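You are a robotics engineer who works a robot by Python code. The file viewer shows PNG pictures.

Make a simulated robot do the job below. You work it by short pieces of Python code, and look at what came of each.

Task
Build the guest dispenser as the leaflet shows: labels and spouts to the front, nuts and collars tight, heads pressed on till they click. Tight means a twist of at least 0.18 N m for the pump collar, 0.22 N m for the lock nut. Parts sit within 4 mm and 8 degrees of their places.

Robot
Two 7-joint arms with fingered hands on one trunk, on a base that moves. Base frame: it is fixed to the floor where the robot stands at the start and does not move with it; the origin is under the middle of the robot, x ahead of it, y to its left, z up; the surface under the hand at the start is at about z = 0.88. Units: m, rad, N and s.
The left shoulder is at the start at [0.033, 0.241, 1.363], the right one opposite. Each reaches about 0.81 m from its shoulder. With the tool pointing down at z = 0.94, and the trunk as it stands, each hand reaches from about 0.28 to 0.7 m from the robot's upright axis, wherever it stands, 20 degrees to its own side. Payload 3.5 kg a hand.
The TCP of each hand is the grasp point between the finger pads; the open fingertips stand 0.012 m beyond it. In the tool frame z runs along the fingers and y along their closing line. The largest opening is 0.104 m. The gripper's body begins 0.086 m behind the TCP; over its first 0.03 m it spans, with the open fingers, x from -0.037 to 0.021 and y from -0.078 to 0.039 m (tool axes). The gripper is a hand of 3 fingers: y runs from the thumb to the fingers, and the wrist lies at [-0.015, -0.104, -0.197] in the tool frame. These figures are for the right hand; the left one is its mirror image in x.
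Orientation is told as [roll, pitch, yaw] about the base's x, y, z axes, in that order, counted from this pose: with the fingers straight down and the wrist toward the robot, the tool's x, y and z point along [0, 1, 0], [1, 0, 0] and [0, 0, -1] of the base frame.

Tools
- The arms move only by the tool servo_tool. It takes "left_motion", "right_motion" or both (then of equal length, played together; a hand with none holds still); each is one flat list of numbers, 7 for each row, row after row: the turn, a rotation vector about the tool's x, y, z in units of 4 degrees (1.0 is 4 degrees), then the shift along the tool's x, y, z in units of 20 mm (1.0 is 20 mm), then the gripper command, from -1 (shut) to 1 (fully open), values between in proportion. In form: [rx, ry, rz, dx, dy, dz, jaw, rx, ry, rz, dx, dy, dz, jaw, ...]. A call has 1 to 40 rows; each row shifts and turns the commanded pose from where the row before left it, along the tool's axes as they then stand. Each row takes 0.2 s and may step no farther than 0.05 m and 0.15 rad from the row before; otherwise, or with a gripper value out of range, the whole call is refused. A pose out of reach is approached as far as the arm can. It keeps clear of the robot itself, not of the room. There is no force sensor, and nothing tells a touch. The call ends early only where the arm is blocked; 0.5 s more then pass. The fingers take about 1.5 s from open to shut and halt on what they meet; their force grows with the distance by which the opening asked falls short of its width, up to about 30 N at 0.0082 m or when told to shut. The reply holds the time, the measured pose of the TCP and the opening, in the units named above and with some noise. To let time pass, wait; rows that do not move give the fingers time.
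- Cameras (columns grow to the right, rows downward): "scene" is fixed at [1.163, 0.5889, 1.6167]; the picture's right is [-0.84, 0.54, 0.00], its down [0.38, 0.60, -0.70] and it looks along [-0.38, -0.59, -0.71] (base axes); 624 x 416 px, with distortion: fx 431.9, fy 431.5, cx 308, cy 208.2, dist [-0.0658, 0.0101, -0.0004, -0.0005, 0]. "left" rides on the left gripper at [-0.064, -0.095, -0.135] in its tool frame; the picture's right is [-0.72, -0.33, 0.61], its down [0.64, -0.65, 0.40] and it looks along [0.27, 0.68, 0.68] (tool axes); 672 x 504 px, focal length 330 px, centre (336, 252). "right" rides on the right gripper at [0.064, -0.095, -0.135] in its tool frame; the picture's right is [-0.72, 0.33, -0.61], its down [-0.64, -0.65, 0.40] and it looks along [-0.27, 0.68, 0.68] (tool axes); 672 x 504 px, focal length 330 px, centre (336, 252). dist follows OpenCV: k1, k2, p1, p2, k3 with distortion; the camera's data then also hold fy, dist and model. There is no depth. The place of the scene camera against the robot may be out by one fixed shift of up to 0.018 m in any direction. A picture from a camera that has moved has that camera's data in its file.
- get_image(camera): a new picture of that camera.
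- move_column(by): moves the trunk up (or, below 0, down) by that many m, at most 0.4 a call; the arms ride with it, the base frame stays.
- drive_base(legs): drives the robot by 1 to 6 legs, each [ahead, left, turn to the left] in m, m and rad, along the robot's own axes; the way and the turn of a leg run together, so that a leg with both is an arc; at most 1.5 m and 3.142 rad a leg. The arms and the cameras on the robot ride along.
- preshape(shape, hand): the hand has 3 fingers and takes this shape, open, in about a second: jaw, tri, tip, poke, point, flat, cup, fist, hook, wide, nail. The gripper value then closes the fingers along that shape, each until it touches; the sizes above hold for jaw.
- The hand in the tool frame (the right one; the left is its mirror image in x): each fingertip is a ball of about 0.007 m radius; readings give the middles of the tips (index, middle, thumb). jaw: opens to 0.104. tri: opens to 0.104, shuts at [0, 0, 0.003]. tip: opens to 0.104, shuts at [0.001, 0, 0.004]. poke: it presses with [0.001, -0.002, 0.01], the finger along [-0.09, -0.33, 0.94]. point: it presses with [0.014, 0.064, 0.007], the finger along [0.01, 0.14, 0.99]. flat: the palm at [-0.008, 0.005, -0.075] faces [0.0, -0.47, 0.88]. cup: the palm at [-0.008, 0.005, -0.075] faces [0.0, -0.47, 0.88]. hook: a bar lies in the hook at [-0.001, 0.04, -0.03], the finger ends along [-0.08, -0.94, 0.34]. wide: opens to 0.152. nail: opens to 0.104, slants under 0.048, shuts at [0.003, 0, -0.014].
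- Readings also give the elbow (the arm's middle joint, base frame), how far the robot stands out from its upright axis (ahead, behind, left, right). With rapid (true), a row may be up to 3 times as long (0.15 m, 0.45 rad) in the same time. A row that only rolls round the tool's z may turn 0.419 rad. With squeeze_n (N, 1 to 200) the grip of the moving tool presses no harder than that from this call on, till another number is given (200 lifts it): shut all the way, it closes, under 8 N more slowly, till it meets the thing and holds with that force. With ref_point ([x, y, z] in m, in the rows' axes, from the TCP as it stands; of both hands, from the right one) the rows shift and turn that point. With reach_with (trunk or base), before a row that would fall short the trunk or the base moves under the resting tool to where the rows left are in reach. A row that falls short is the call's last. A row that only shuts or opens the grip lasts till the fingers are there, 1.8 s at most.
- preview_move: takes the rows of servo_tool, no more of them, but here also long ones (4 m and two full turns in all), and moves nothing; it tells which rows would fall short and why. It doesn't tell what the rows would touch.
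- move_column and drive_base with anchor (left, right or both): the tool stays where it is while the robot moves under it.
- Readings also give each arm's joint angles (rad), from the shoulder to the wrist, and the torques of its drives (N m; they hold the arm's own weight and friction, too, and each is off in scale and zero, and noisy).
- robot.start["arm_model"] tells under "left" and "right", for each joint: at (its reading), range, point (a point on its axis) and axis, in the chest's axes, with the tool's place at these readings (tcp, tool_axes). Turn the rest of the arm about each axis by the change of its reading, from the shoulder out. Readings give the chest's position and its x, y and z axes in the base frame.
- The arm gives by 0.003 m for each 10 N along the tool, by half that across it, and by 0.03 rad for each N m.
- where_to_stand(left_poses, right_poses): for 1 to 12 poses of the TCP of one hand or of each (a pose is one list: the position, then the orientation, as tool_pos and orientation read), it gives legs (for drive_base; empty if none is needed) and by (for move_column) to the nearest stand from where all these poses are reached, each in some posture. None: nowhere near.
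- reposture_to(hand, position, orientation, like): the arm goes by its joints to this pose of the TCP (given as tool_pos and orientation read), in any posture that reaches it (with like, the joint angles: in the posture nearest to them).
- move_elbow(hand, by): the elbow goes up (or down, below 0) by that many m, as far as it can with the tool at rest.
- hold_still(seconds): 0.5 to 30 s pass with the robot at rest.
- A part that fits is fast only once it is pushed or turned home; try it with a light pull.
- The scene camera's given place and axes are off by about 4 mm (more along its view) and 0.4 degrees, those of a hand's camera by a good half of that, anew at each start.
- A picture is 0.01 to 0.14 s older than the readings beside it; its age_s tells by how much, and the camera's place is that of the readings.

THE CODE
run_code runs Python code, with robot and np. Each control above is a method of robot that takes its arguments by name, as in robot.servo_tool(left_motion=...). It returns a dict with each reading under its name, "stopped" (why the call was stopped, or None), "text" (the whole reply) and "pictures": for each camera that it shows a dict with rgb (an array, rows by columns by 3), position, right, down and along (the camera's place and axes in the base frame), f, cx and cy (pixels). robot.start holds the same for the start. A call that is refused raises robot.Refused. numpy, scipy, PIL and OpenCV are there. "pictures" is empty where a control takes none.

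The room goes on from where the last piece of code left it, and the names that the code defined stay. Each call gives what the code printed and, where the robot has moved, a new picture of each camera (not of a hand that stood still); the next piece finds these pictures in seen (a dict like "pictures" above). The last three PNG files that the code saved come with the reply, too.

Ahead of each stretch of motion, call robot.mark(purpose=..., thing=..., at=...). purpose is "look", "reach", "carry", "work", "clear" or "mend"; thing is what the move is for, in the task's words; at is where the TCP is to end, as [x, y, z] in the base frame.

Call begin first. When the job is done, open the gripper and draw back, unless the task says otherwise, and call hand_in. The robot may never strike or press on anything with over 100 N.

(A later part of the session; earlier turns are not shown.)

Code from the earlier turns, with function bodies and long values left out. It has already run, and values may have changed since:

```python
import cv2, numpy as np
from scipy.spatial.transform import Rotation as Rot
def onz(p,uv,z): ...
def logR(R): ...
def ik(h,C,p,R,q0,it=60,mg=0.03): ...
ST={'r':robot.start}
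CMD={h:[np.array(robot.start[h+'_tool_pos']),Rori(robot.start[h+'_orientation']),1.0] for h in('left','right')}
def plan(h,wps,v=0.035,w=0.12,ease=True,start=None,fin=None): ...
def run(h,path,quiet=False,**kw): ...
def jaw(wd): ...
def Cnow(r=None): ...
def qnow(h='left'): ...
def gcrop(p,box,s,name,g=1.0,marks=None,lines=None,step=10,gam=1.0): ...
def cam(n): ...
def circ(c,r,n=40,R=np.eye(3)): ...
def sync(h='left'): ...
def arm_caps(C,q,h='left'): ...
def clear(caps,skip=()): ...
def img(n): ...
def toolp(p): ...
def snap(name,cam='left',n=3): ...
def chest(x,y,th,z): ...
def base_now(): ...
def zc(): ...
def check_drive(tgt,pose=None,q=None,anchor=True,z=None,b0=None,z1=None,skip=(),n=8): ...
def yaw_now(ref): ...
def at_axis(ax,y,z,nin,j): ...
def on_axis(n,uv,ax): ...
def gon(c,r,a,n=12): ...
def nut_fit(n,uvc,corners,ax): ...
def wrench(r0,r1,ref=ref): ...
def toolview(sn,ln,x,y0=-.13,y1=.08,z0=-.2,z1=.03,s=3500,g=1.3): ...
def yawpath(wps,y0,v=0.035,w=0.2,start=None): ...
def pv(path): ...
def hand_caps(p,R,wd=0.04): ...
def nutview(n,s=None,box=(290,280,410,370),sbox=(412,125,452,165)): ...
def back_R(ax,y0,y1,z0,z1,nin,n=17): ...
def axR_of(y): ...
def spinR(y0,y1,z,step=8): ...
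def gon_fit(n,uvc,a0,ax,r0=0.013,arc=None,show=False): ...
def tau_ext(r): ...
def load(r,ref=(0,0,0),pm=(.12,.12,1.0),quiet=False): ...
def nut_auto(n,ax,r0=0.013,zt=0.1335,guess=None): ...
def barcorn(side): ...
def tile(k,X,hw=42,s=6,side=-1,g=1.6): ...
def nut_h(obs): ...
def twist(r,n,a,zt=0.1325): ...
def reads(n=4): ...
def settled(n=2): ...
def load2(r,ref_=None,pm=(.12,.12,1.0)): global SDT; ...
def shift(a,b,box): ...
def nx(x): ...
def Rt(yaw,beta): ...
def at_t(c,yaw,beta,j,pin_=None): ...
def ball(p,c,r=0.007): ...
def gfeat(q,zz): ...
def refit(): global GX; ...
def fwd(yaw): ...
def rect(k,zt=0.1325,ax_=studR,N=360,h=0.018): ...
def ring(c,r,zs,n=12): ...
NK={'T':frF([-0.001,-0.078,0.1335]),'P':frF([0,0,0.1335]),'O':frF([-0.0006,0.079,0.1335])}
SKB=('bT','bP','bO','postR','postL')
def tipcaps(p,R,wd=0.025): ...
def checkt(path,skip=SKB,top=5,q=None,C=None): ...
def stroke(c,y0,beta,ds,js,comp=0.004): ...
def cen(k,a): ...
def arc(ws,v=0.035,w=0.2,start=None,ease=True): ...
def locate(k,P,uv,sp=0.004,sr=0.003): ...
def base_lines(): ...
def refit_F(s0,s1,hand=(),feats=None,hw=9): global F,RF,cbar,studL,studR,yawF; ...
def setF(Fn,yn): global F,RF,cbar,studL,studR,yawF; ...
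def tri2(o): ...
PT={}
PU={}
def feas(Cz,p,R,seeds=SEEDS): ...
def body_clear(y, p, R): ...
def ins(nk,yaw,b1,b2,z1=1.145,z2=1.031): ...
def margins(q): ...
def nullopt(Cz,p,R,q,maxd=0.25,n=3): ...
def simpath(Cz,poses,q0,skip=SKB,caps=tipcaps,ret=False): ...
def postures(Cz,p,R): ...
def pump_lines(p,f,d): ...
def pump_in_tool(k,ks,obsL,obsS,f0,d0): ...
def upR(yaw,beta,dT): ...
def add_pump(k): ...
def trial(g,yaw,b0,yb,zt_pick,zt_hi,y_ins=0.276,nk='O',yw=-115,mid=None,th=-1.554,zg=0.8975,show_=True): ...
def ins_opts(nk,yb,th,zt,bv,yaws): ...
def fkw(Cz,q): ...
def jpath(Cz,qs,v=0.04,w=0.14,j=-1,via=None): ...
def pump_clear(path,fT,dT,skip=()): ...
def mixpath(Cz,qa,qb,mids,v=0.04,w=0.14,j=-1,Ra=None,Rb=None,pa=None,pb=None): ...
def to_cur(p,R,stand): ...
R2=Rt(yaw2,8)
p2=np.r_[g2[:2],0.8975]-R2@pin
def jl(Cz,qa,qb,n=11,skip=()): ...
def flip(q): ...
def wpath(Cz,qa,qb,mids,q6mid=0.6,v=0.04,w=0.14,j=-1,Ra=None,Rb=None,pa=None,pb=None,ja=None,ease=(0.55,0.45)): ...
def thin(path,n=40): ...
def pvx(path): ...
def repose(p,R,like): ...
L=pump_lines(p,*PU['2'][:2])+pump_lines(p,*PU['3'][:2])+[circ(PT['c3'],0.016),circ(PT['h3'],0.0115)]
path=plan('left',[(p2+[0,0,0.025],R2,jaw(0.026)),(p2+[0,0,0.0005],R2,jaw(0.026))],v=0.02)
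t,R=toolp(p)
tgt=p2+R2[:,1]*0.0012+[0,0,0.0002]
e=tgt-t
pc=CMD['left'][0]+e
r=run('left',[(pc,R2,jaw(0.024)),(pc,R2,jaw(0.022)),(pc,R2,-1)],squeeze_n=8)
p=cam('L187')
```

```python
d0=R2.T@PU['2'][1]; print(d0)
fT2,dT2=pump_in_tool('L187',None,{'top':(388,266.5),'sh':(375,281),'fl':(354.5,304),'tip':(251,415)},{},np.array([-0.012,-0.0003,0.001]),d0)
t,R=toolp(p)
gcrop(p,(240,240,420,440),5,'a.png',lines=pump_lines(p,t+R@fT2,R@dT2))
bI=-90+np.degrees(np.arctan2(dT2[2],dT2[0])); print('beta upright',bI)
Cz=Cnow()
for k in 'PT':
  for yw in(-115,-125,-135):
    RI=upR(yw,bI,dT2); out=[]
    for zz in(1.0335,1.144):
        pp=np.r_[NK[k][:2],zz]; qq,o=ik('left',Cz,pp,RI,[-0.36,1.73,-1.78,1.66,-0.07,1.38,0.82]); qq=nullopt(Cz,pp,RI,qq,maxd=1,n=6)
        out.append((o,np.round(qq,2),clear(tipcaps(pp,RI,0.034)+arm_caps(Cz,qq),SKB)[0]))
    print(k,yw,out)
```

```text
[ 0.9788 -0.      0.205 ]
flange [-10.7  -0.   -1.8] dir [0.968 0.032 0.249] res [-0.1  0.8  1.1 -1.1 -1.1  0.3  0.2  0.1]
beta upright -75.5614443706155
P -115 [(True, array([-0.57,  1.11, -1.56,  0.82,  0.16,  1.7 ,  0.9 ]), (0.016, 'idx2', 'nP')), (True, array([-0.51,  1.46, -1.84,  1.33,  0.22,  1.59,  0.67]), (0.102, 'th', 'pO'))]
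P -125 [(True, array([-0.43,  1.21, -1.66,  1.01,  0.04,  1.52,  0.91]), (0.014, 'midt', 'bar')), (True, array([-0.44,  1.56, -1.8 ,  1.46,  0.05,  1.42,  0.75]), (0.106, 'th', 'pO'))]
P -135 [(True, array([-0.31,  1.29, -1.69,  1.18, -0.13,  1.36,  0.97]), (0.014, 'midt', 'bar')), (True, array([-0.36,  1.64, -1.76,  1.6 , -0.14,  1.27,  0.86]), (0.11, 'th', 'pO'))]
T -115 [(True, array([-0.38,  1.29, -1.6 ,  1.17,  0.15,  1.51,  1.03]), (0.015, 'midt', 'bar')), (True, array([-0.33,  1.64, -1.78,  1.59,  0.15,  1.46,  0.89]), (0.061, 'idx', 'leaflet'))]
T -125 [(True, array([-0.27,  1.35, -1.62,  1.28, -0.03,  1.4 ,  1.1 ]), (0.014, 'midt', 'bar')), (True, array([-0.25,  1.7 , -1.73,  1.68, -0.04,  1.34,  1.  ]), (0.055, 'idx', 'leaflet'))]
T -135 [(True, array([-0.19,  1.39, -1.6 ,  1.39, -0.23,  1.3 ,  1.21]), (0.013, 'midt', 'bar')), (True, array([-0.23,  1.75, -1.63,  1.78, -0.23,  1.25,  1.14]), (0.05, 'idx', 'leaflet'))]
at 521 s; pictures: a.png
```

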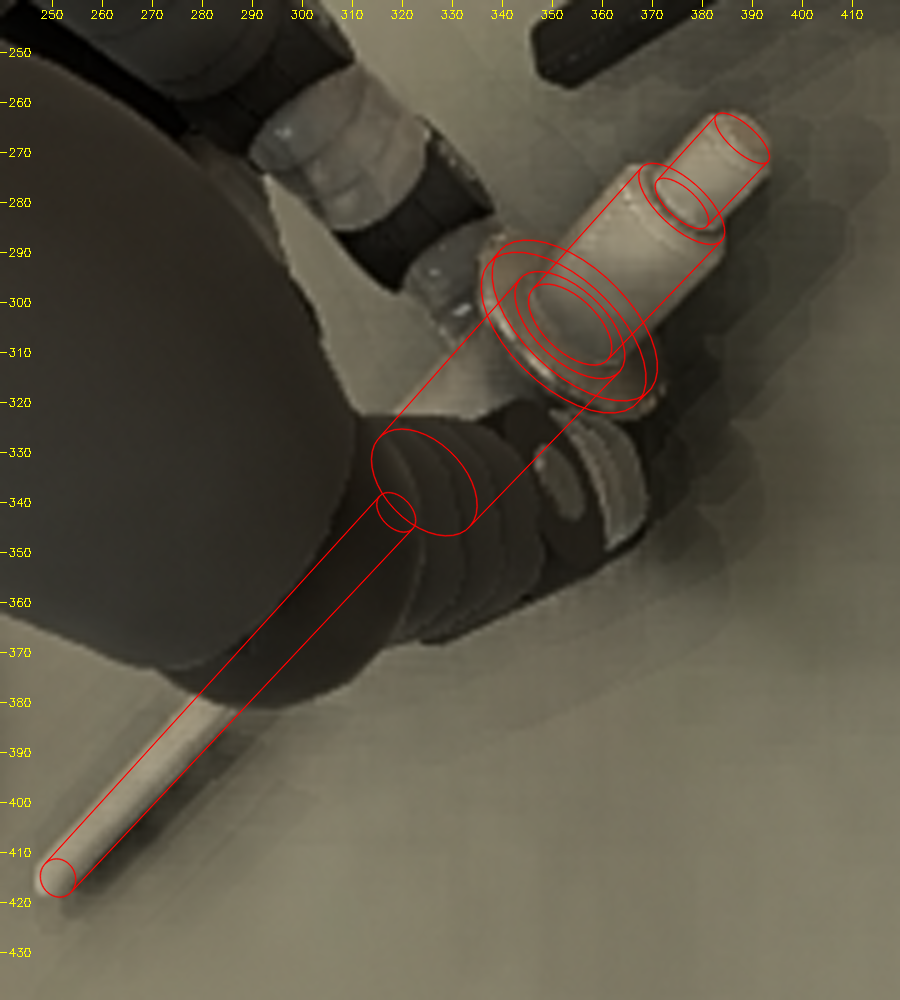

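```python
dT2=np.array([0.977,0.025,0.212]); dT2/=np.linalg.norm(dT2); fT2=np.array([-0.011,-0.0002,-0.001])
bI=-90+np.degrees(np.arctan2(dT2[2],dT2[0])); RI=upR(-125,bI,dT2); print(bI,RI@dT2)
tipT=fT2+dT2*0.121
pH=NK['T']+[0,0,0.014]-RI@tipT; print(pH)
qH,o=ik('left',Cz,pH,RI,[-0.25,1.7,-1.73,1.68,-0.04,1.34,1.]); qH=nullopt(Cz,pH,RI,qH,maxd=1,n=6)
pl=CMD['left'][0]+[-0.012,0.008,0.10]
lift=plan('left',[(CMD['left'][0]+[0,0,0.025],R2,-1),(pl,R2,-1)],v=0.028)
sp=simpath(Cz,lift,qnow()); ql=sp[-1]; print(len(lift),sp)
qm=ql+(qH-ql)*0.68; pm,Rm=fkw(Cz,qm); print(pm,np.round(qm,2)); pm=np.array([0.79,0.02,1.11])
qm,o=ik('left',Cz,pm,Rm,qm); qm=nullopt(Cz,pm,Rm,qm); print(o,np.round(qm,2))
jl(Cz,ql,qm,9)
JL=[fkw(Cz,ql+(qm-ql)*u)+(-1,) for u in np.linspace(0,1,20)]; print(pump_clear(JL,fT2,dT2))
pc_=mixpath(Cz,qm,qH,[(0.55,(0.62,0.11,1.155))],Ra=Rm,Rb=RI,pa=pm,pb=pH); print(len(pc_),simpath(Cz,pc_,qm),pump_clear(pc_[:-1],fT2,dT2))
```

```text
-77.7571404274972 [ 0. -0. -1.]
[0.5026 0.1397 1.1462]
5 ((0.63, 4, 0), 'step 0.17', (0.087, 'fore', 'beam', 0), array([ 0.47,  1.43, -1.12,  1.2 ,  1.07, -1.28,  2.06]))
[ 0.6549 -0.018   0.9315] [-0.02  1.61 -1.53  1.51  0.31  0.53  1.36]
True [ 0.04  1.92 -1.63  1.21  0.19  1.14  1.51]
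  u 0.0 [ 0.903 -0.154  1.001] z axis [-0.08  0.11 -0.99] (0.135, 'th', 'beam')
  u 0.1 [ 0.946 -0.154  1.001] z axis [ 0.01  0.06 -1.  ] (0.151, 'wrist', 'beam')
  u 0.2 [ 0.971 -0.155  1.006] z axis [ 0.06  0.02 -1.  ] (0.159, 'fore', 'beam')
  u 0.4 [ 0.976 -0.153  1.012] z axis [ 0.06  0.   -1.  ] (0.164, 'cam', 'beam')
  u 0.5 [ 0.962 -0.143  1.017] z axis [ 0.01  0.01 -1.  ] (0.159, 'cam', 'beam')
  u 0.6 [ 0.931 -0.121  1.024] z axis [-0.08  0.07 -0.99] (0.162, 'cam', 'beam')
  u 0.8 [ 0.888 -0.084  1.038] z axis [-0.19  0.16 -0.97] (0.139, 'th', 'beam')
  u 0.9 [ 0.84  -0.035  1.064] z axis [-0.32  0.27 -0.91] (0.117, 'idx2', 'beam')
  u 1.0 [0.79 0.02 1.11] z axis [-0.46  0.4  -0.79] (0.098, 'idx2', 'legL')
(0.091, 'pump', 'tray', 3)
10 ((0.57, 2, 3), 'step 0.09', (0.06, 'idx', 'leaflet', 9), array([-0.26,  1.69, -1.71,  1.66, -0.05,  1.38,  1.03])) (0.009, 'pump', 'bT', 8)
at 521 s; pictures: none, as the robot has not moved
```

```python
def solve(Cz,p,R,q0,d=0.5):
    q,o=ik('left',Cz,p,R,q0); return (nullopt(Cz,p,R,q,maxd=d,n=4) if o else None)
q0=qnow()
def lerpq(u): return ql+(qH-ql)*u
for u in(0.3,0.35,0.6,0.65): print(u,np.round(lerpq(u),2),np.round(fkw(Cz,lerpq(u))[0],3))
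pA=np.array([0.865,-0.12,1.035]); RA=fkw(Cz,lerpq(0.22))[1]; qA=solve(Cz,pA,RA,lerpq(0.22)); print('A',np.round(qA,2))
pB=np.array([0.78,-0.02,1.10]); RB=fkw(Cz,lerpq(0.48))[1]; qB=solve(Cz,pB,RB,np.r_[lerpq(0.48)[:5],0.5,lerpq(0.48)[6]]); print('B',np.round(qB,2))
lift=plan('left',[(CMD['left'][0]+[0,0,0.025],R2,-1),(CMD['left'][0]+[-0.012,0.01,0.075],R2@Rot.from_rotvec(0.25*logR(R2.T@RA)).as_matrix(),-1),(pA,RA,-1)],v=0.03)
sp=simpath(Cz,lift,qnow()); print(len(lift),sp,pump_clear(lift[1:],fT2,dT2),pv(lift))
jl(Cz,sp[-1],qB,6); print(pump_clear([fkw(Cz,sp[-1]+(qB-sp[-1])*u)+(-1,) for u in np.linspace(0,1,20)],fT2,dT2))
pc_=mixpath(Cz,qB,qH,[(0.55,(0.63,0.10,1.16))],Ra=RB,Rb=RI,pa=pB,pb=pH); print(len(pc_),simpath(Cz,pc_,qB),pump_clear(pc_[:-1],fT2,dT2,SKB))
```

```text
0.3 [ 0.25  1.51 -1.3   1.34  0.73 -0.48  1.75] [ 0.877 -0.153  0.932]
0.35 [ 0.22  1.52 -1.33  1.36  0.68 -0.35  1.7 ] [ 0.857 -0.146  0.922]
0.6 [ 0.04  1.58 -1.48  1.48  0.4   0.32  1.45] [ 0.709 -0.061  0.912]
0.65 [ 0.    1.6  -1.51  1.5   0.34  0.45  1.39] [ 0.675 -0.035  0.922]
A [ 0.51  1.83 -1.47  1.75  0.78 -0.76  1.97]
B [-0.08  2.2  -1.58  1.88  1.15  0.4   1.03]
8 ((0.65, 4, 0), 'step 0.28', (0.089, 'fore', 'beam', 0), array([ 0.5 ,  1.83, -1.46,  1.75,  0.78, -0.76,  1.97])) (0.047, 'pump', 'tray', 0) every row is in reach
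  u 0.0 [ 0.865 -0.122  1.035] z axis [-0.06  0.13 -0.99] (0.097, 'th', 'beam')
  u 0.2 [ 0.84  -0.089  1.03 ] z axis [-0.17  0.19 -0.97] (0.078, 'th', 'beam')
  u 0.4 [ 0.818 -0.06   1.036] z axis [-0.24  0.23 -0.94] (0.068, 'th', 'beam')
  u 0.6 [ 0.8   -0.039  1.051] z axis [-0.27  0.25 -0.93] (0.071, 'th', 'beam')
  u 0.8 [ 0.787 -0.026  1.073] z axis [-0.27  0.26 -0.93] (0.086, 'th', 'beam')
  u 1.0 [ 0.78 -0.02  1.1 ] z axis [-0.24  0.25 -0.94] (0.098, 'idx2', 'beam')
(0.057, 'pump', 'beam', 12)
13 ((0.35, 2, 0), 'step 0.23', (0.06, 'idx', 'leaflet', 12), array([-0.27,  1.69, -1.7 ,  1.66, -0.05,  1.38,  1.03])) (0.013, 'pump', 'nT', 11)
at 521 s; pictures: scene
```

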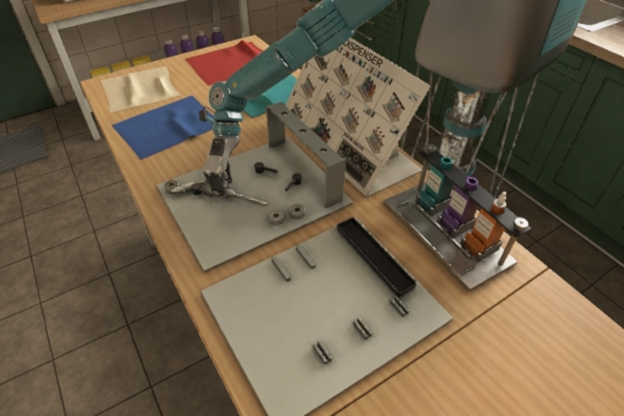

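```python
pB=np.array([0.775,0.0,1.095]); RB=fkw(Cz,lerpq(0.56))[1]; qB=solve(Cz,pB,RB,np.r_[lerpq(0.56)[:5],0.6,lerpq(0.56)[6]]); print('B',np.round(qB,2))
robot.mark(purpose='carry',thing='second pump to the teal bottle',at=[float(x) for x in pH])
r=run('left',lift,squeeze_n=8); print(r['left_fingertips'])
q=qnow(); jl(Cz,q,qB,6); print(pump_clear([fkw(Cz,q+(qB-q)*u)+(-1,) for u in np.linspace(0,1,20)],fT2,dT2))
snap('L188','left',3); snap('S92','scene',3); p=cam('L188'); t,R=toolp(p)
gcrop(p,(240,240,420,440),4,'a.png',lines=pump_lines(p,t+R@fT2,R@dT2))
```

```text
B [-0.02  2.11 -1.64  1.68  0.62  0.61  1.34]
t 523.1 stop: None | left [ 0.8652 -0.1181  1.038 ] [ 0.131  0.066 -0.002] w 0.0119 | err mm [0.2 1.9 3. ] mrad [1. 2. 1.]
   q [0.195, 1.862, -1.248, 1.756, 0.789, -0.689, 2.058] tau [1.89, 13.21, 2.75, -1.33, -0.13, -0.23, 0.13] el [0.697, -0.0042, 1.4813] chest [0.1663, -0.0759, 1.422]
[[-0.0009, 0.0105, 0.0022], [0.0092, -0.0017, -0.0591], [-0.0004, -0.0133, 0.0027]]
  u 0.0 [ 0.865 -0.118  1.038] z axis [-0.07  0.13 -0.99] (0.098, 'th', 'beam')
  u 0.2 [ 0.855 -0.099  1.034] z axis [-0.13  0.17 -0.98] (0.092, 'th', 'beam')
  u 0.4 [ 0.84  -0.076  1.038] z axis [-0.19  0.21 -0.96] (0.086, 'th', 'beam')
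  u 0.6 [ 0.822 -0.051  1.048] z axis [-0.24  0.25 -0.94] (0.083, 'th', 'beam')
  u 0.8 [ 0.8   -0.025  1.068] z axis [-0.28  0.28 -0.92] (0.089, 'th', 'beam')
  u 1.0 [0.775 0.    1.095] z axis [-0.32  0.3  -0.9 ] (0.085, 'idx2', 'beam')
(0.065, 'pump', 'beam', 14)
at 523 s; pictures: scene, left, a.png
```

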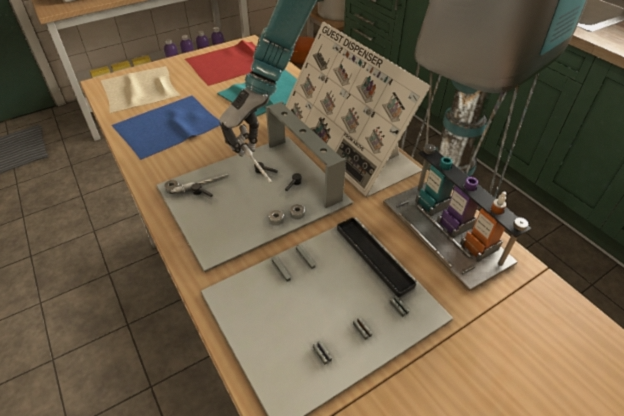

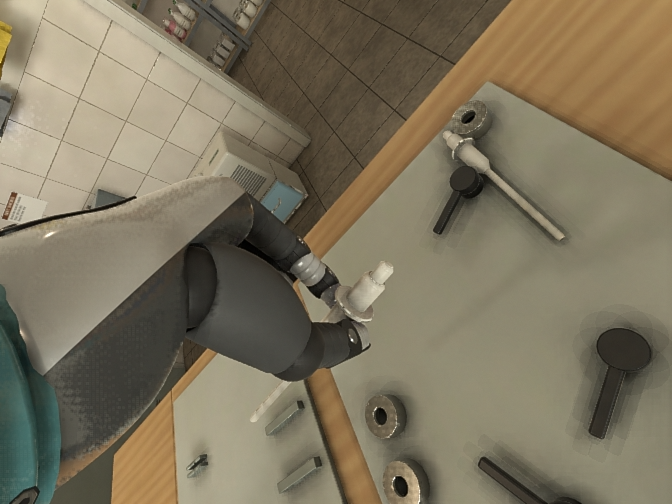

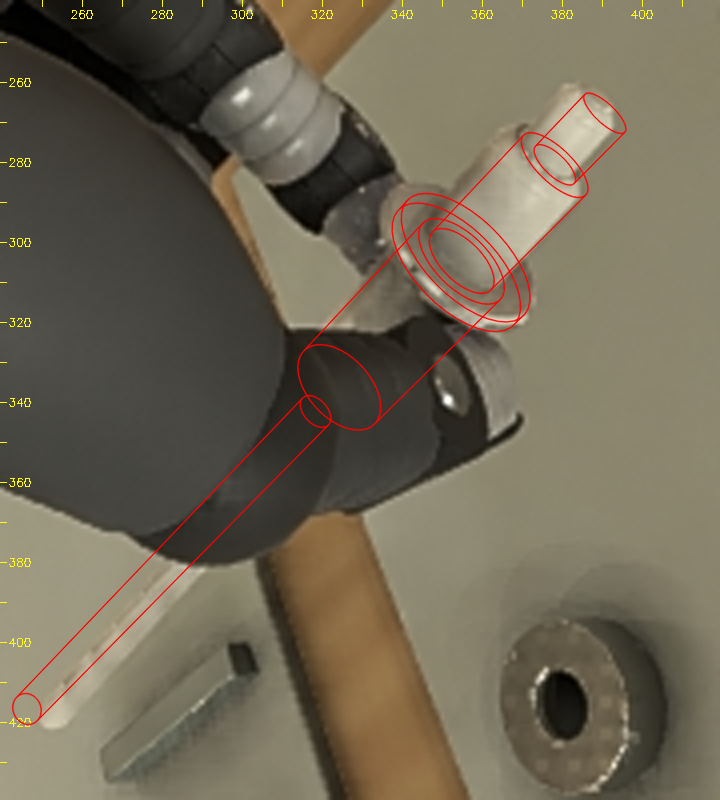

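```python
ps=cam('S92')
gcrop(ps,(220,115,290,195),12,'a.png',step=5,marks=[t+R@fT2,t+R@(fT2+dT2*0.121),t+R@(fT2-dT2*0.0285)])
```

```text
at 523 s; pictures: a.png
```

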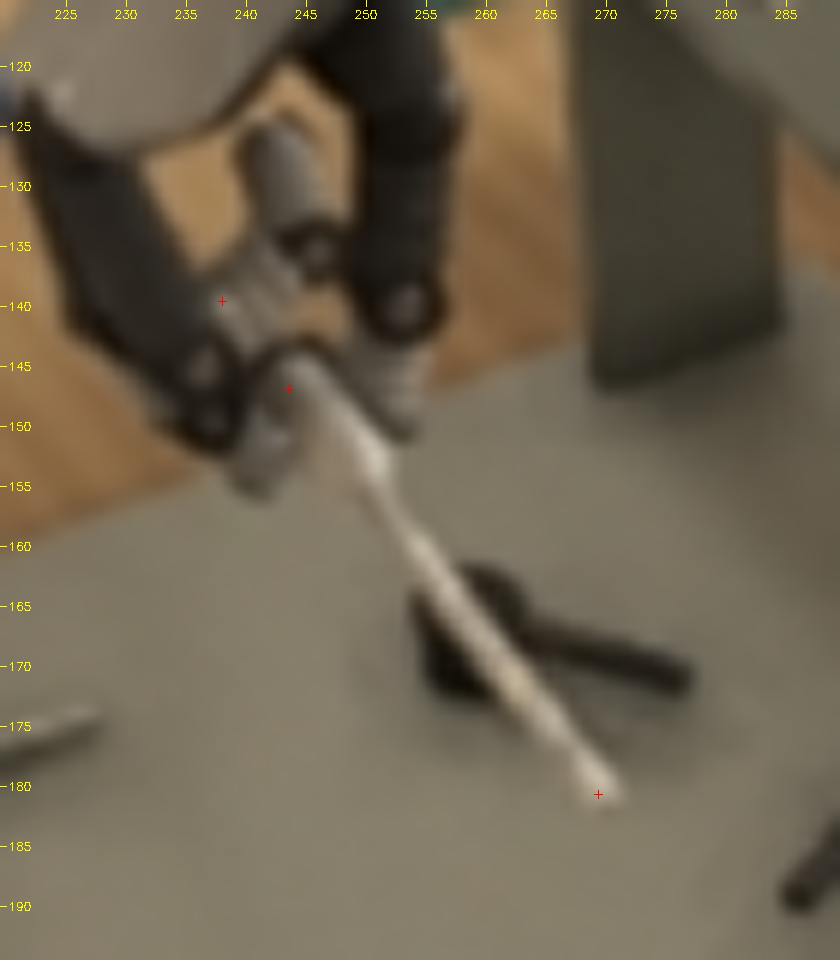

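```python
fT2,dT2=pump_in_tool('L188','S92',{'top':(387.5,265.5),'sh':(375,280.5),'fl':(354.5,303.5),'tip':(253.5,417.5)},{'tip':(269.8,180.5),'j':(251.5,156)},fT2,dT2)
bI=-90+np.degrees(np.arctan2(dT2[2],dT2[0])); RI=upR(-125,bI,dT2); print(bI,RI@dT2)
tipT=fT2+dT2*0.121; pH=NK['T']+[0,0,0.014]-RI@tipT; print(pH); qH=solve(Cz,pH,RI,qH)
r=repose(pB,RB,qB); print(r['left_fingertips'])
q=qnow()
pc_=mixpath(Cz,q,qH,[(0.55,(0.63,0.105,1.165))],Ra=RB,Rb=RI,pa=pB,pb=pH); print(len(pc_),simpath(Cz,pc_,q),pump_clear(pc_[:-1],fT2,dT2,SKB))
dn=[(pH-[0,0,0.028*i],RI,-1) for i in(1,2,3,4)]; print(pv(pc_+dn))
```

```text
flange [-11.1  -0.4  -2.3] dir [0.965 0.017 0.26 ] res [ 0.1  0.6  1.  -1.5 -0.8  0.7 -0.4  0.2  0.7  1.9 -1.3 -1. ]
-74.93078551736025 [-0.  0. -1.]
[0.5018 0.1398 1.1458]
t 525.4 stop: None | left [ 0.7752 -0.0012  1.0953] [-0.17   0.424 -1.146] w 0.0119 | err mm [ 0.2 -1.2  0.3] mrad [-3.  0.  4.]
   q [-0.005, 2.112, -1.637, 1.681, 0.607, 0.611, 1.347] tau [-0.69, 12.35, 0.1, -2.6, 0.04, 0.48, 0.09] el [0.6749, -0.0151, 1.5531] chest [0.1662, -0.0757, 1.4224]
[[-0.0009, 0.0105, 0.0022], [0.0092, -0.0017, -0.0591], [-0.0006, -0.0131, 0.0026]]
11 ((0.42, 2, 1), 'step 0.17', (0.06, 'idx', 'leaflet', 10), array([-0.28,  1.71, -1.71,  1.69, -0.03,  1.35,  0.98])) (0.017, 'pump', 'nT', 9)
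every row is in reach
at 525 s; pictures: scene, left
```

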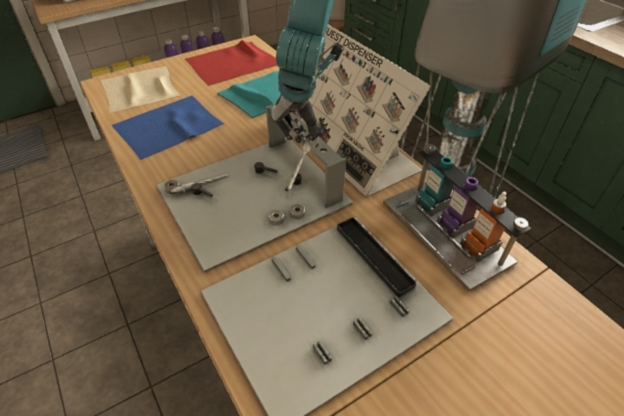

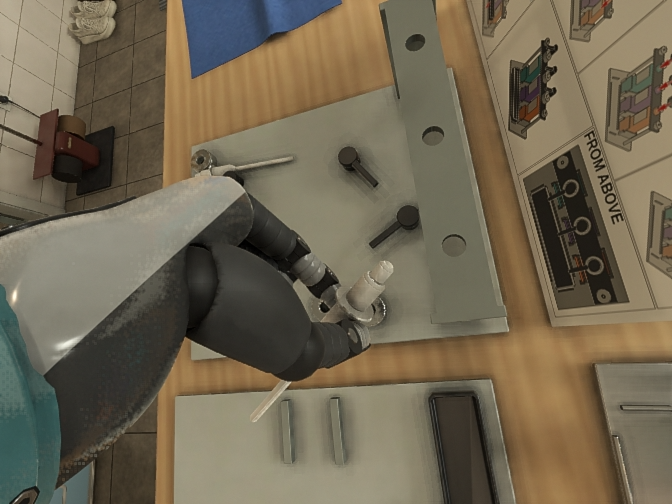

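```python
snap('L189','left',2)
r=run('left',pc_,squeeze_n=8); print(r['left_fingertips'])
snap('L190','left',4); snap('S93','scene',4); p=cam('L190'); ps=cam('S93'); t,R=toolp(p); print(t)
L=pump_lines(p,t+R@fT2,R@dT2)+[circ(NK[k],rr) for k in 'TP' for rr in(0.012,0.0083)]
gcrop(p,(180,340,340,500),6,'a.png',lines=L)
gcrop(ps,(420,100,490,190),11,'b.png',step=5,marks=[t+R@fT2,t+R@(fT2+dT2*0.121),t+R@(fT2-dT2*0.0285),NK['T'],NK['P']])
```

```text
t 527.9 stop: None | left [0.5016 0.1378 1.1453] [-1.313  0.017 -2.184] w 0.0119 | err mm [-0.2 -2.  -0.5] mrad [ 3.  5. -2.]
   q [-0.138, 1.716, -1.82, 1.689, -0.058, 1.347, 1.012] tau [-2.47, 11.72, -2.18, 0.27, -0.41, 0.93, 0.07] el [0.702, -0.0014, 1.4364] chest [0.166, -0.0757, 1.4224]
[[-0.0009, 0.0105, 0.0022], [0.0092, -0.0017, -0.0591], [-0.0006, -0.0131, 0.0026]]
[0.5022 0.1385 1.1452]
at 528 s; pictures: scene, left, a.png, b.png
```

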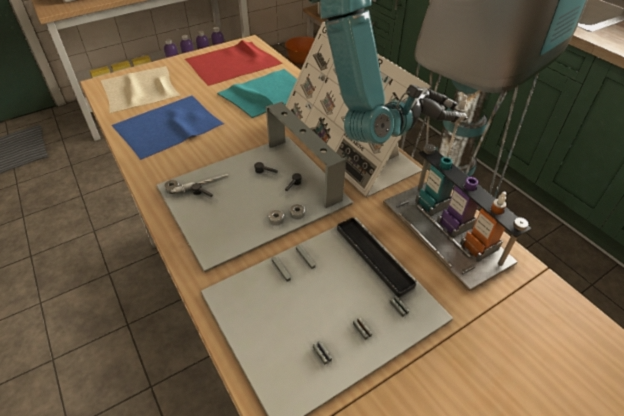

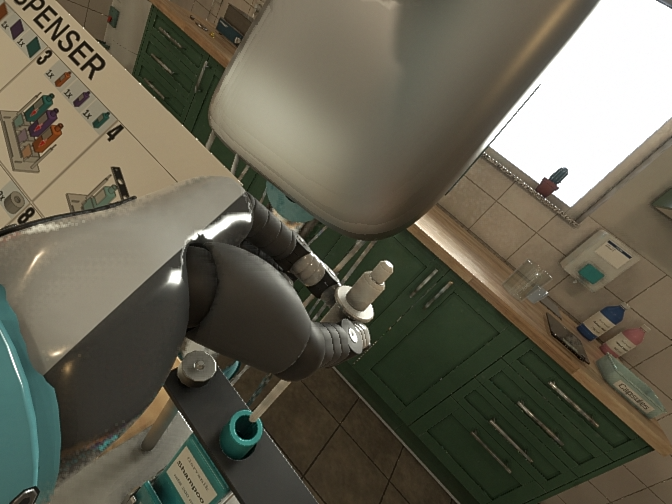

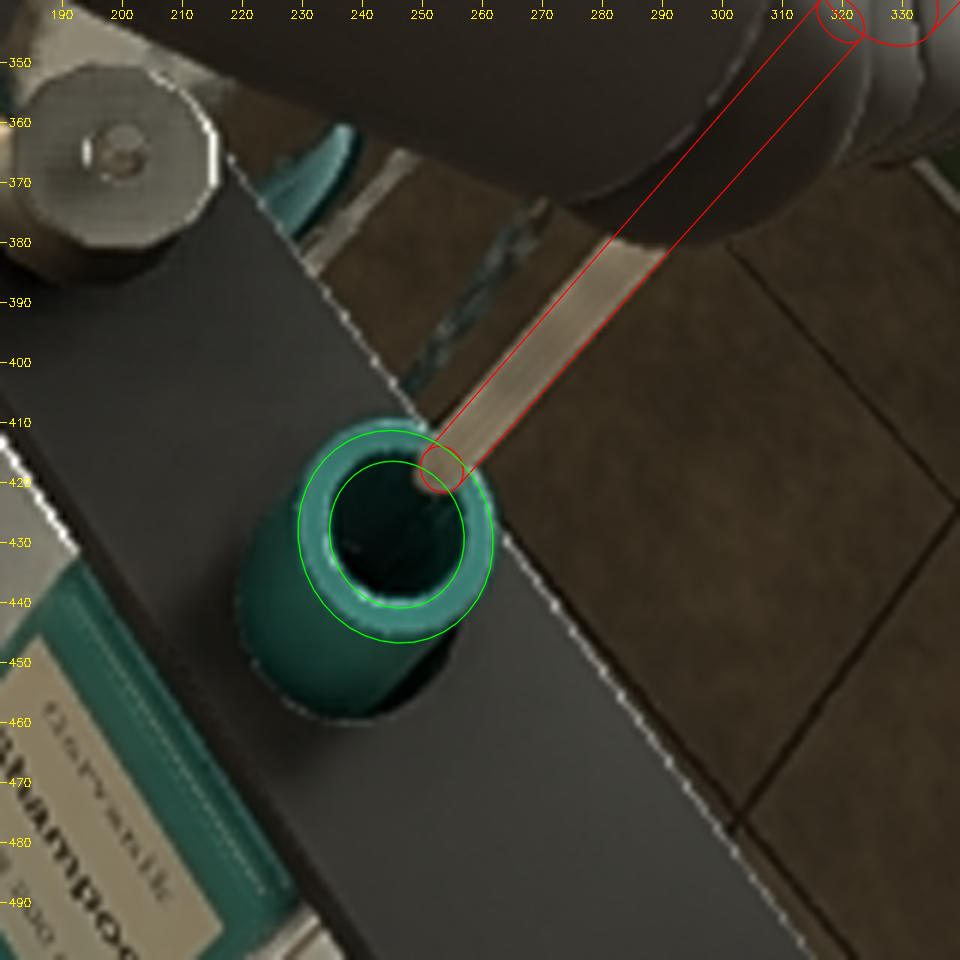

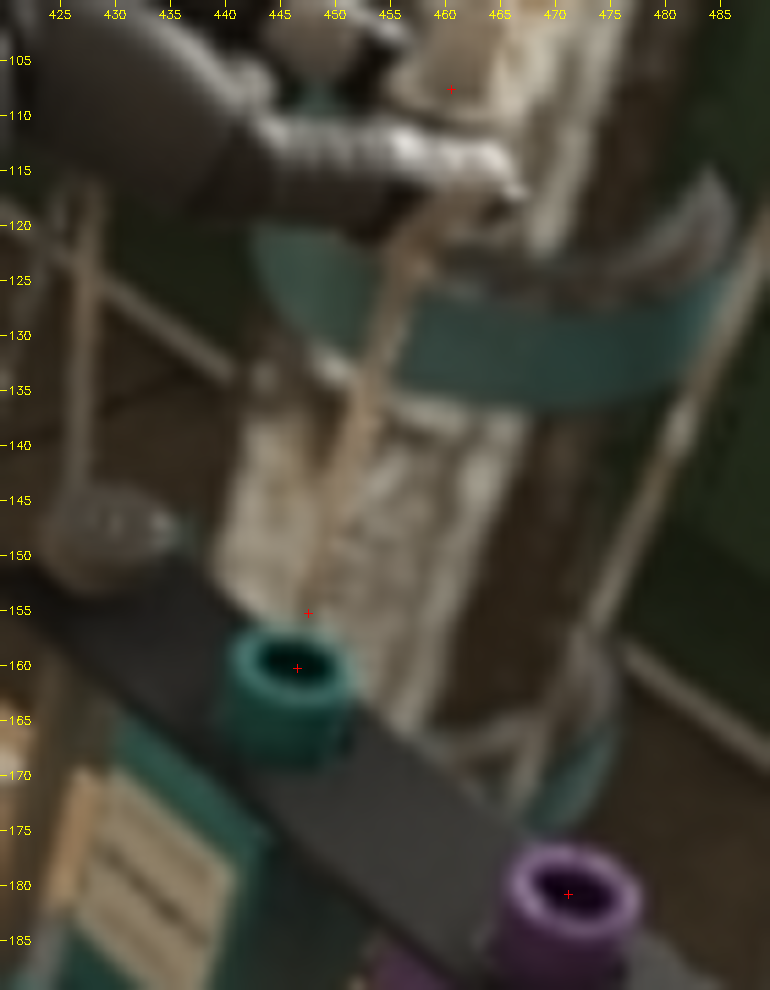

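```python
pD=np.array([0.5016,0.1398,1.0335])
robot.mark(purpose='carry',thing='second pump into the teal bottle',at=[float(x) for x in pD])
path=plan('left',[(np.r_[pD[:2],1.12],RI,-1),(np.r_[pD[:2],1.05],RI,-1),(pD,RI,-1)],v=0.016)
print(len(path),pv(path)); r=run('left',path,squeeze_n=8); print(r['left_fingertips'])
snap('L191','left',3); snap('S94','scene',3); p=cam('L191'); ps=cam('S94'); t,R=toolp(p); print(t)
L=pump_lines(p,t+R@fT2,R@dT2)+[circ(NK[k],rr) for k in 'TP' for rr in(0.012,0.0083)]
gcrop(p,(260,240,420,400),6,'a.png',lines=L)
gcrop(ps,(410,120,490,190),11,'b.png',step=5,marks=[t+R@fT2,t+R@(fT2-dT2*0.0285),NK['T'],NK['P']])
```

```text
9 every row is in reach
t 530.2 stop: None | left [0.5006 0.1396 1.0326] [-1.31   0.02  -2.183] w 0.0102 | err mm [-1.  -0.2 -0.9] mrad [ 3.  0. -1.]
   q [-0.134, 1.347, -1.782, 1.279, 0.014, 1.398, 1.061] tau [-2.63, 11.27, -1.72, 0.23, -0.18, 0.98, 0.0] el [0.6847, 0.0106, 1.3297] chest [0.1662, -0.0756, 1.4224]
[[-0.0018, 0.012, 0.0037], [0.0092, -0.0017, -0.0591], [-0.002, -0.0122, 0.0027]]
[0.5017 0.1395 1.0326]
at 530 s; pictures: scene, left, a.png, b.png
```

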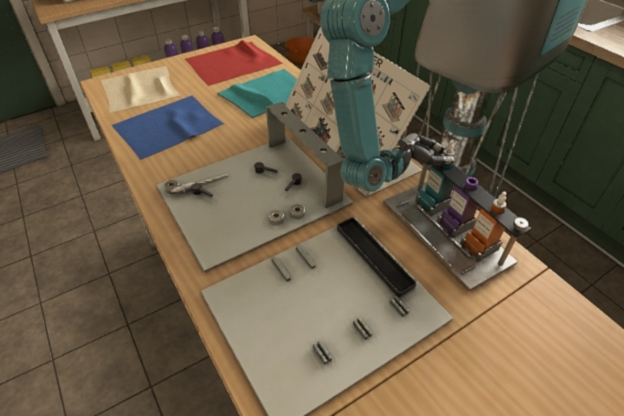

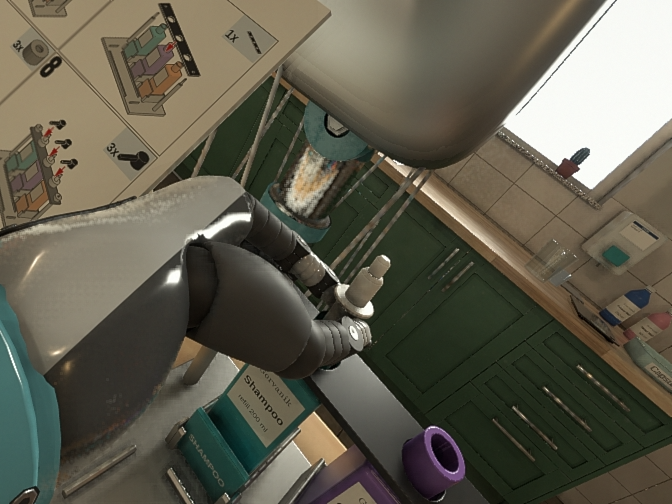

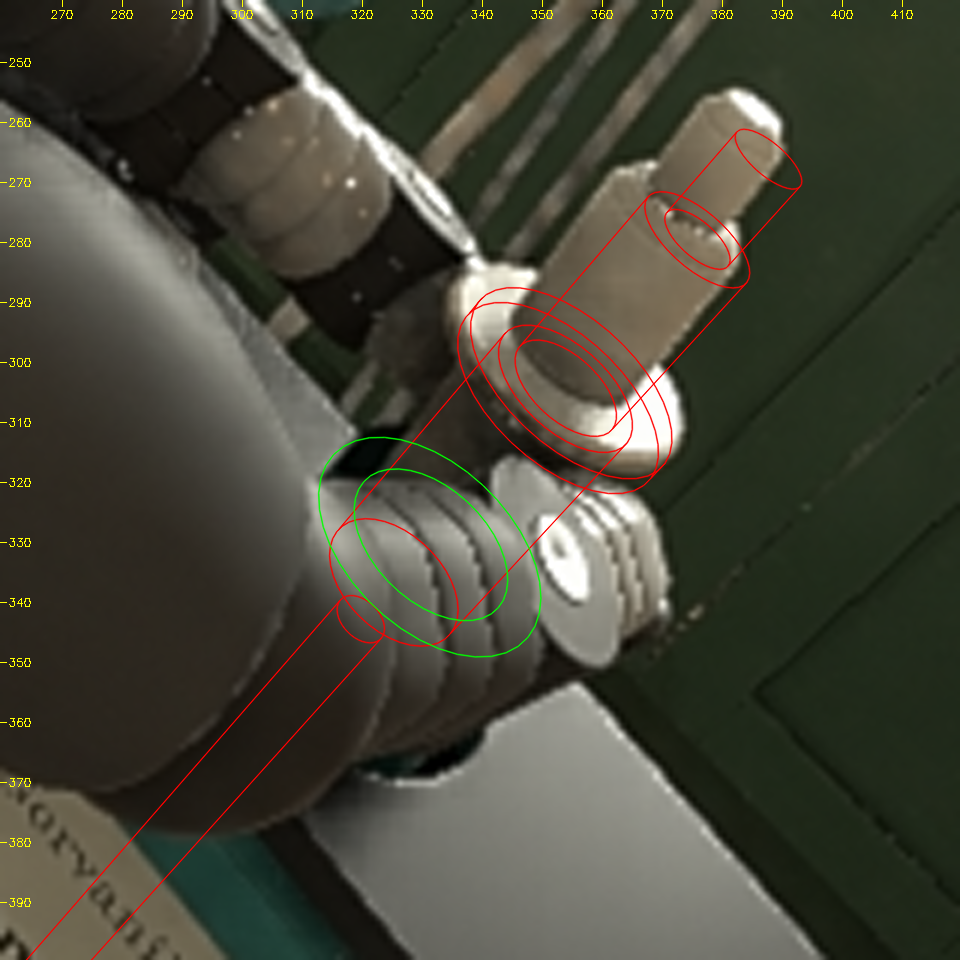

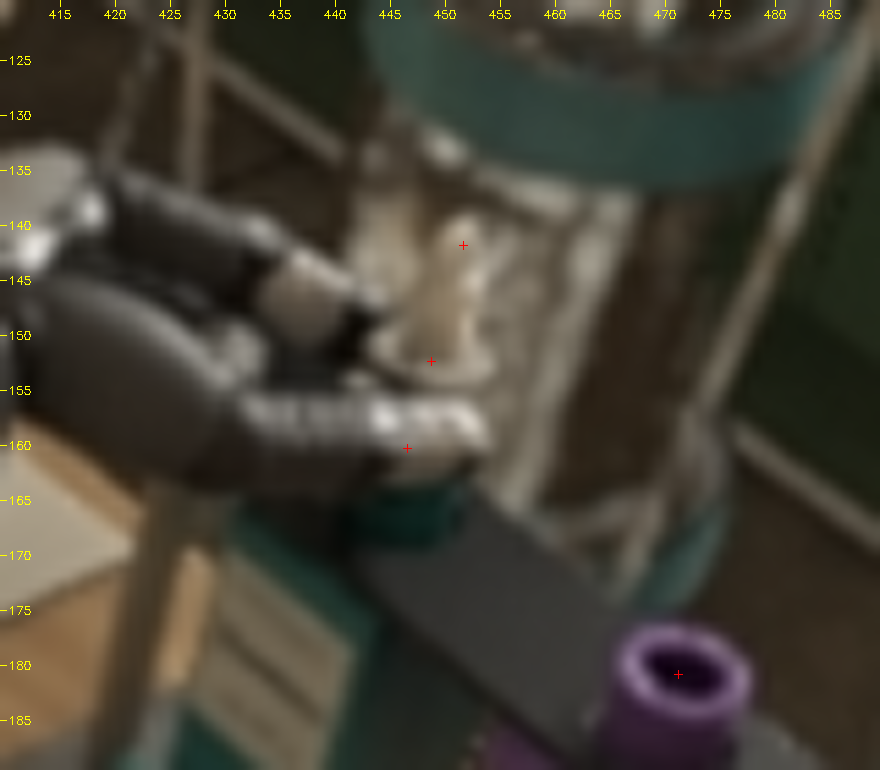

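```python
robot.mark(purpose='clear',thing='pump in the teal bottle',at=[float(x) for x in pD])
r=run('left',[(pD,RI,jaw(w)) for w in(0.014,0.018,0.024,0.03,0.034,0.034)],squeeze_n=8); print(r['left_fingertips'])
snap('L192','left',3); snap('S95','scene',3); p=cam('L192'); ps=cam('S95'); t,R=toolp(p); print(t)
L=pump_lines(p,NK['T']+[0,0,0.001],np.array([0,0,-1.]))[:9]
gcrop(p,(260,240,420,400),6,'a.png',lines=L)
gcrop(ps,(410,120,520,220),9,'b.png',step=5,marks=[NK['T']+[0,0,0.0295],NK['O']+[0,0,0.0295],NK['P']])
```

```text
t 532.7 stop: None | left [0.5013 0.1394 1.0334] [-1.304  0.017 -2.18 ] w 0.0348 | err mm [-0.3 -0.4 -0.1] mrad [-3. -3.  2.]
   q [-0.136, 1.353, -1.78, 1.283, 0.017, 1.398, 1.056] tau [-1.99, 10.89, -1.54, 0.09, -0.07, 0.73, 0.04] el [0.6871, 0.0124, 1.3343] chest [0.166, -0.0757, 1.4224]
[[-0.0002, 0.0254, 0.0041], [0.0093, -0.0046, -0.0453], [0.0, -0.0254, 0.0029]]
[0.5017 0.139  1.0335]
at 533 s; pictures: scene, left, a.png, b.png
```

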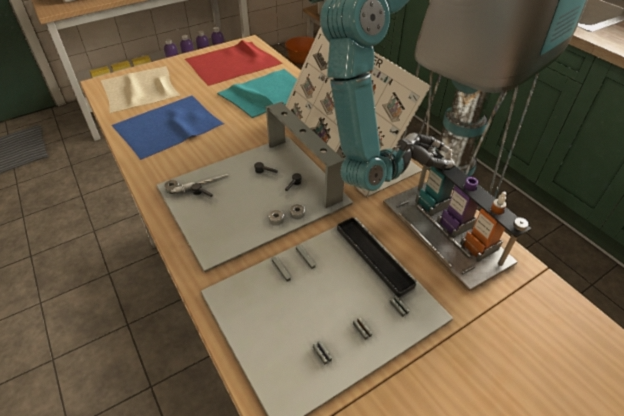

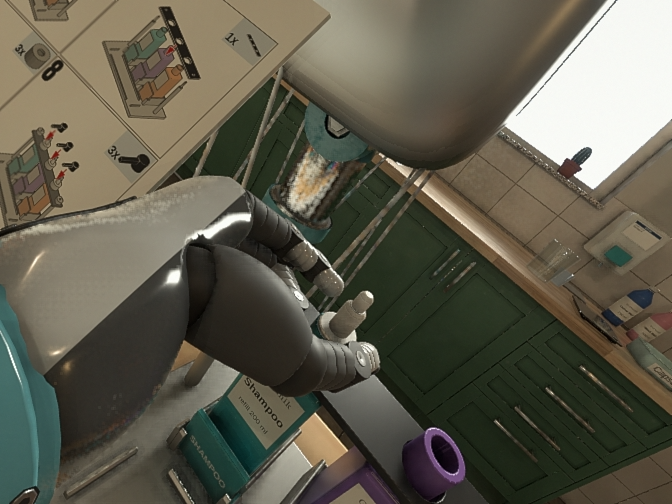

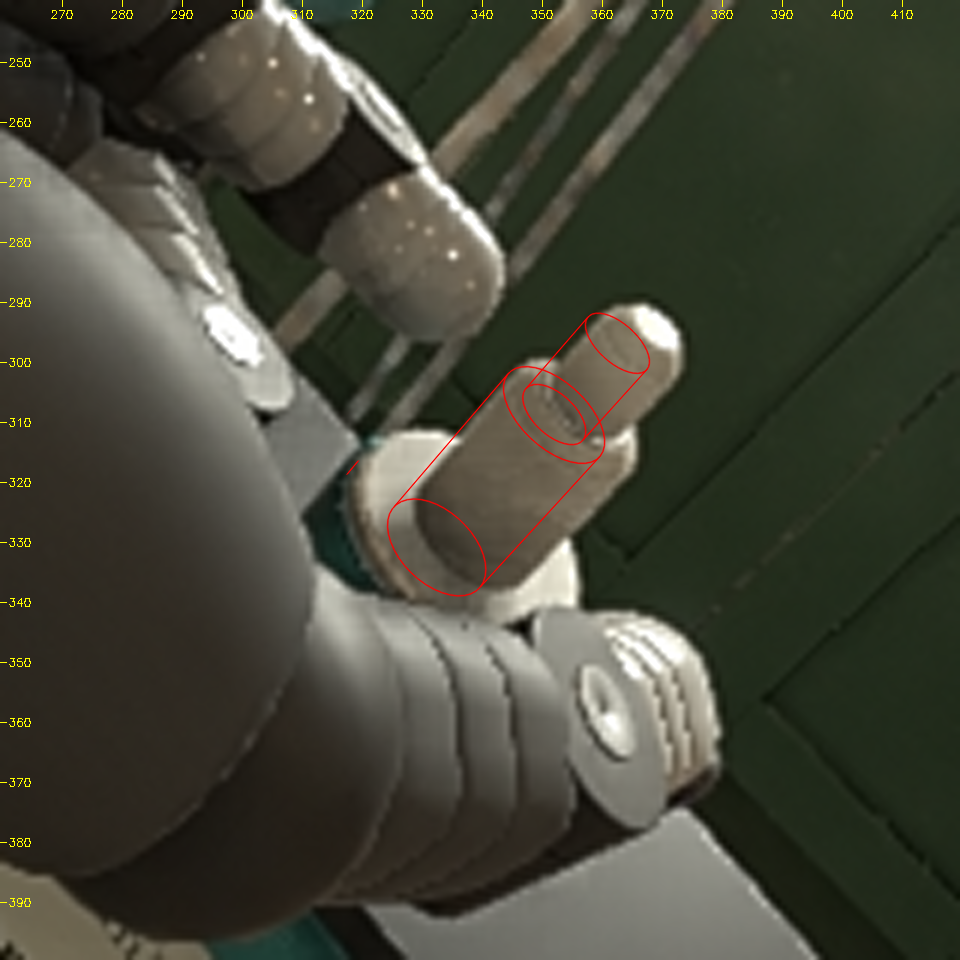

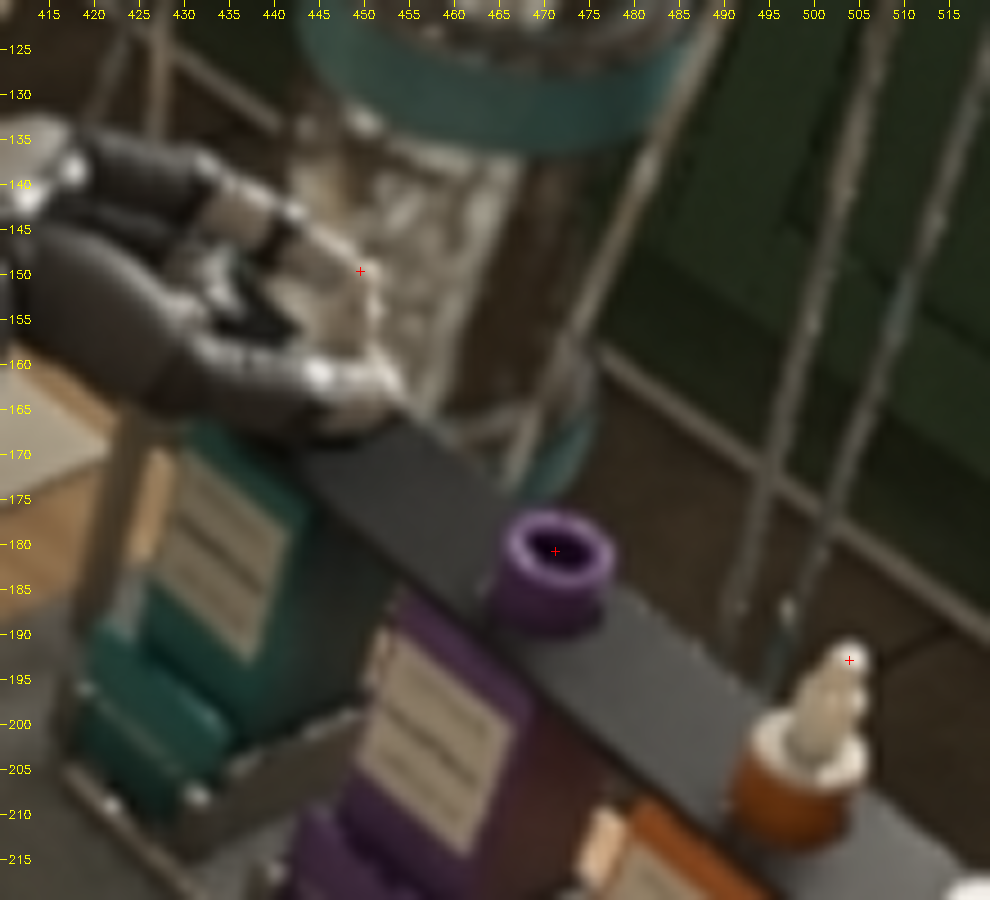

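```python
add_pump('T')
print({k:v for k,v in ST['r'].items() if 'stands' in k or 'robot' in k})
f3,d3,a3=PU['3']; g3=f3+d3*0.009
import itertools,time
t0=time.time()
for case,yaw,sg in(('A',a3-90,-1),('B',a3+90-360,1)):
  for lean in(5,10,15,20):
    R=Rt(yaw,sg*lean); p_=g3-R@np.array([0,0,0.002]); res=[]
    for y,th,z in itertools.product((-0.35,-0.28,-0.21,-0.14,-0.07),(-1.4,-1.55,-1.7),(1.24,1.28,1.32,1.36)):
        C_=chest(0.168,y,th,z); b=feas(C_,p_,R)
        if b: res.append((b,y,th,z))
    print(case,lean,len(res)); 
    for x in res[:0]: print(x)
    globals()['res_%s%d'%(case,lean)]=res
print(time.time()-t0)
```

```text
{'robot x, y, heading': [0.1652, -0.0699, -1.408], 'stands out': [0.526, 0.24, 0.622, 0.437]}
A 5 11
A 10 23
A 15 33
A 20 43
B 5 0
B 10 0
B 15 6
B 20 15
10.128056287765503
at 533 s; pictures: none, as the robot has not moved
```

```python
ps=cam('S95')
for n,uv,z in(('bucket',(300,45),0.25),('table far corner near side',(254,35),0.88),('table far corner',(81,81),0.88),('bench leg',(245,38),0.0),('stool',(325,25),0.45)): print(n,np.round(onz(ps,uv,z),2))
STAND3=(0.167,-0.30,-1.408); Z3=1.285; C3=chest(*STAND3,Z3)
R3=Rt(a3-90,-10); p3=np.array([0.9903,-0.2354,0.9012])
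q3=solve(C3,p3,R3,[0.94,1.59,-2.05,0.81,-1.38,0.99,-0.83],1); print('pick',np.round(q3,2),clear(tipcaps(p3,R3)+arm_caps(C3,q3))[:2])
ph3=p3+[-0.008,0,0.06]; qh3=solve(C3,ph3,R3,q3,1); print('hover',np.round(qh3,2))
Cz=Cnow(); b0=base_now(); print(b0)
off=np.r_[b0[:2]-np.array(STAND3[:2]),zc()-Z3]; T0=ph3+off; print(T0)
qT=solve(Cz,T0,R3,qh3,0.5); print(np.round(qT,2))
P0,R0c,j0=CMD['left']; bk=-R0c[:,2].copy(); bk[2]=0; bk/=np.linalg.norm(bk)
pa=[(P0+bk*a+[0,0,b],R0c,j0) for a,b in((0.012,0.004),(0.03,0.012),(0.052,0.024))]
qa=simpath(Cz,pa,qnow()); print(qa); qa=qa[-1]
for mids in([(0.3,(0.68,0.10,1.13)),(0.65,(0.86,0.05,1.13))],):
    pb=mixpath(Cz,qa,qT,mids,v=0.045,w=0.145,j=jaw(0.046),Ra=R0c,Rb=R3,pa=pa[-1][0],pb=T0)
    print(len(pb),simpath(Cz,pa+pb,qnow())); print(pvx(pa+pb))
```

```text
bucket [-0.45 -1.99  0.25]
table far corner near side [ 0.4  -0.99  0.88]
table far corner [ 1.09 -1.    0.88]
bench leg [-0.41 -2.86  0.  ]
stool [-0.52 -1.79  0.45]
pick [ 0.32  1.52 -1.24  0.76 -1.53  1.12 -0.79] [(0.069, 'upper', 'leaflet'), (0.123, 'fore', 'beam')]
hover [ 0.14  1.75 -1.13  1.02 -1.43  1.12 -0.73]
[ 0.1652 -0.0699 -1.408 ]
[ 0.9805 -0.0053  1.0986]
[ 0.13  1.71 -1.06  0.98 -1.51  1.19 -0.73]
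((0.5, 6, 2), 'step 0.05', (0.021, 'midt', 'bar', 0), array([-0.21,  1.44, -1.59,  1.26, -0.05,  1.51,  1.17]))
21 ((0.5, 6, 2), 'step 0.12', (0.021, 'midt', 'bar', 0), array([ 0.13,  1.71, -1.06,  0.98, -1.51,  1.19, -0.73]))
every row is in reach
at 533 s; pictures: scene
```

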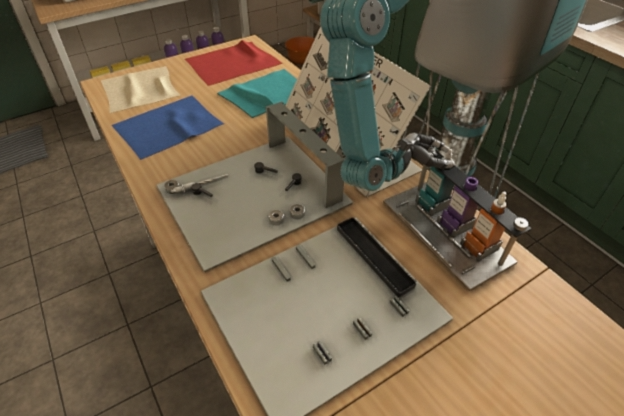

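```python
robot.mark(purpose='clear',thing='pump in the teal bottle',at=[float(x) for x in T0])
r=run('left',pa+pb,squeeze_n=8); q=qnow()
Cx,qx,px,Rx=check_drive(STAND3,anchor=False)
print(clear(arm_caps(chest(*STAND3,Z3),q))[:3])
snap('S96','scene',4); snap('L193','left',3); ps=cam('S96')
gcrop(ps,(410,130,540,240),8,'b.png',step=5,marks=[NK['T']+[0,0,0.0295],NK['O']+[0,0,0.0295],NK['P']])
```

```text
Traceback (most recent call last):
  File "code306", line 3, in <module>
    r=run('left',pa+pb,squeeze_n=8); q=qnow()
  File "code7", line 41, in run
    r=robot.servo_tool(**{h+'_motion':rows},**kw); ST['r']=r
Refused: row 6 steps farther than a row can; nothing moved
at 533 s; pictures: scene
```

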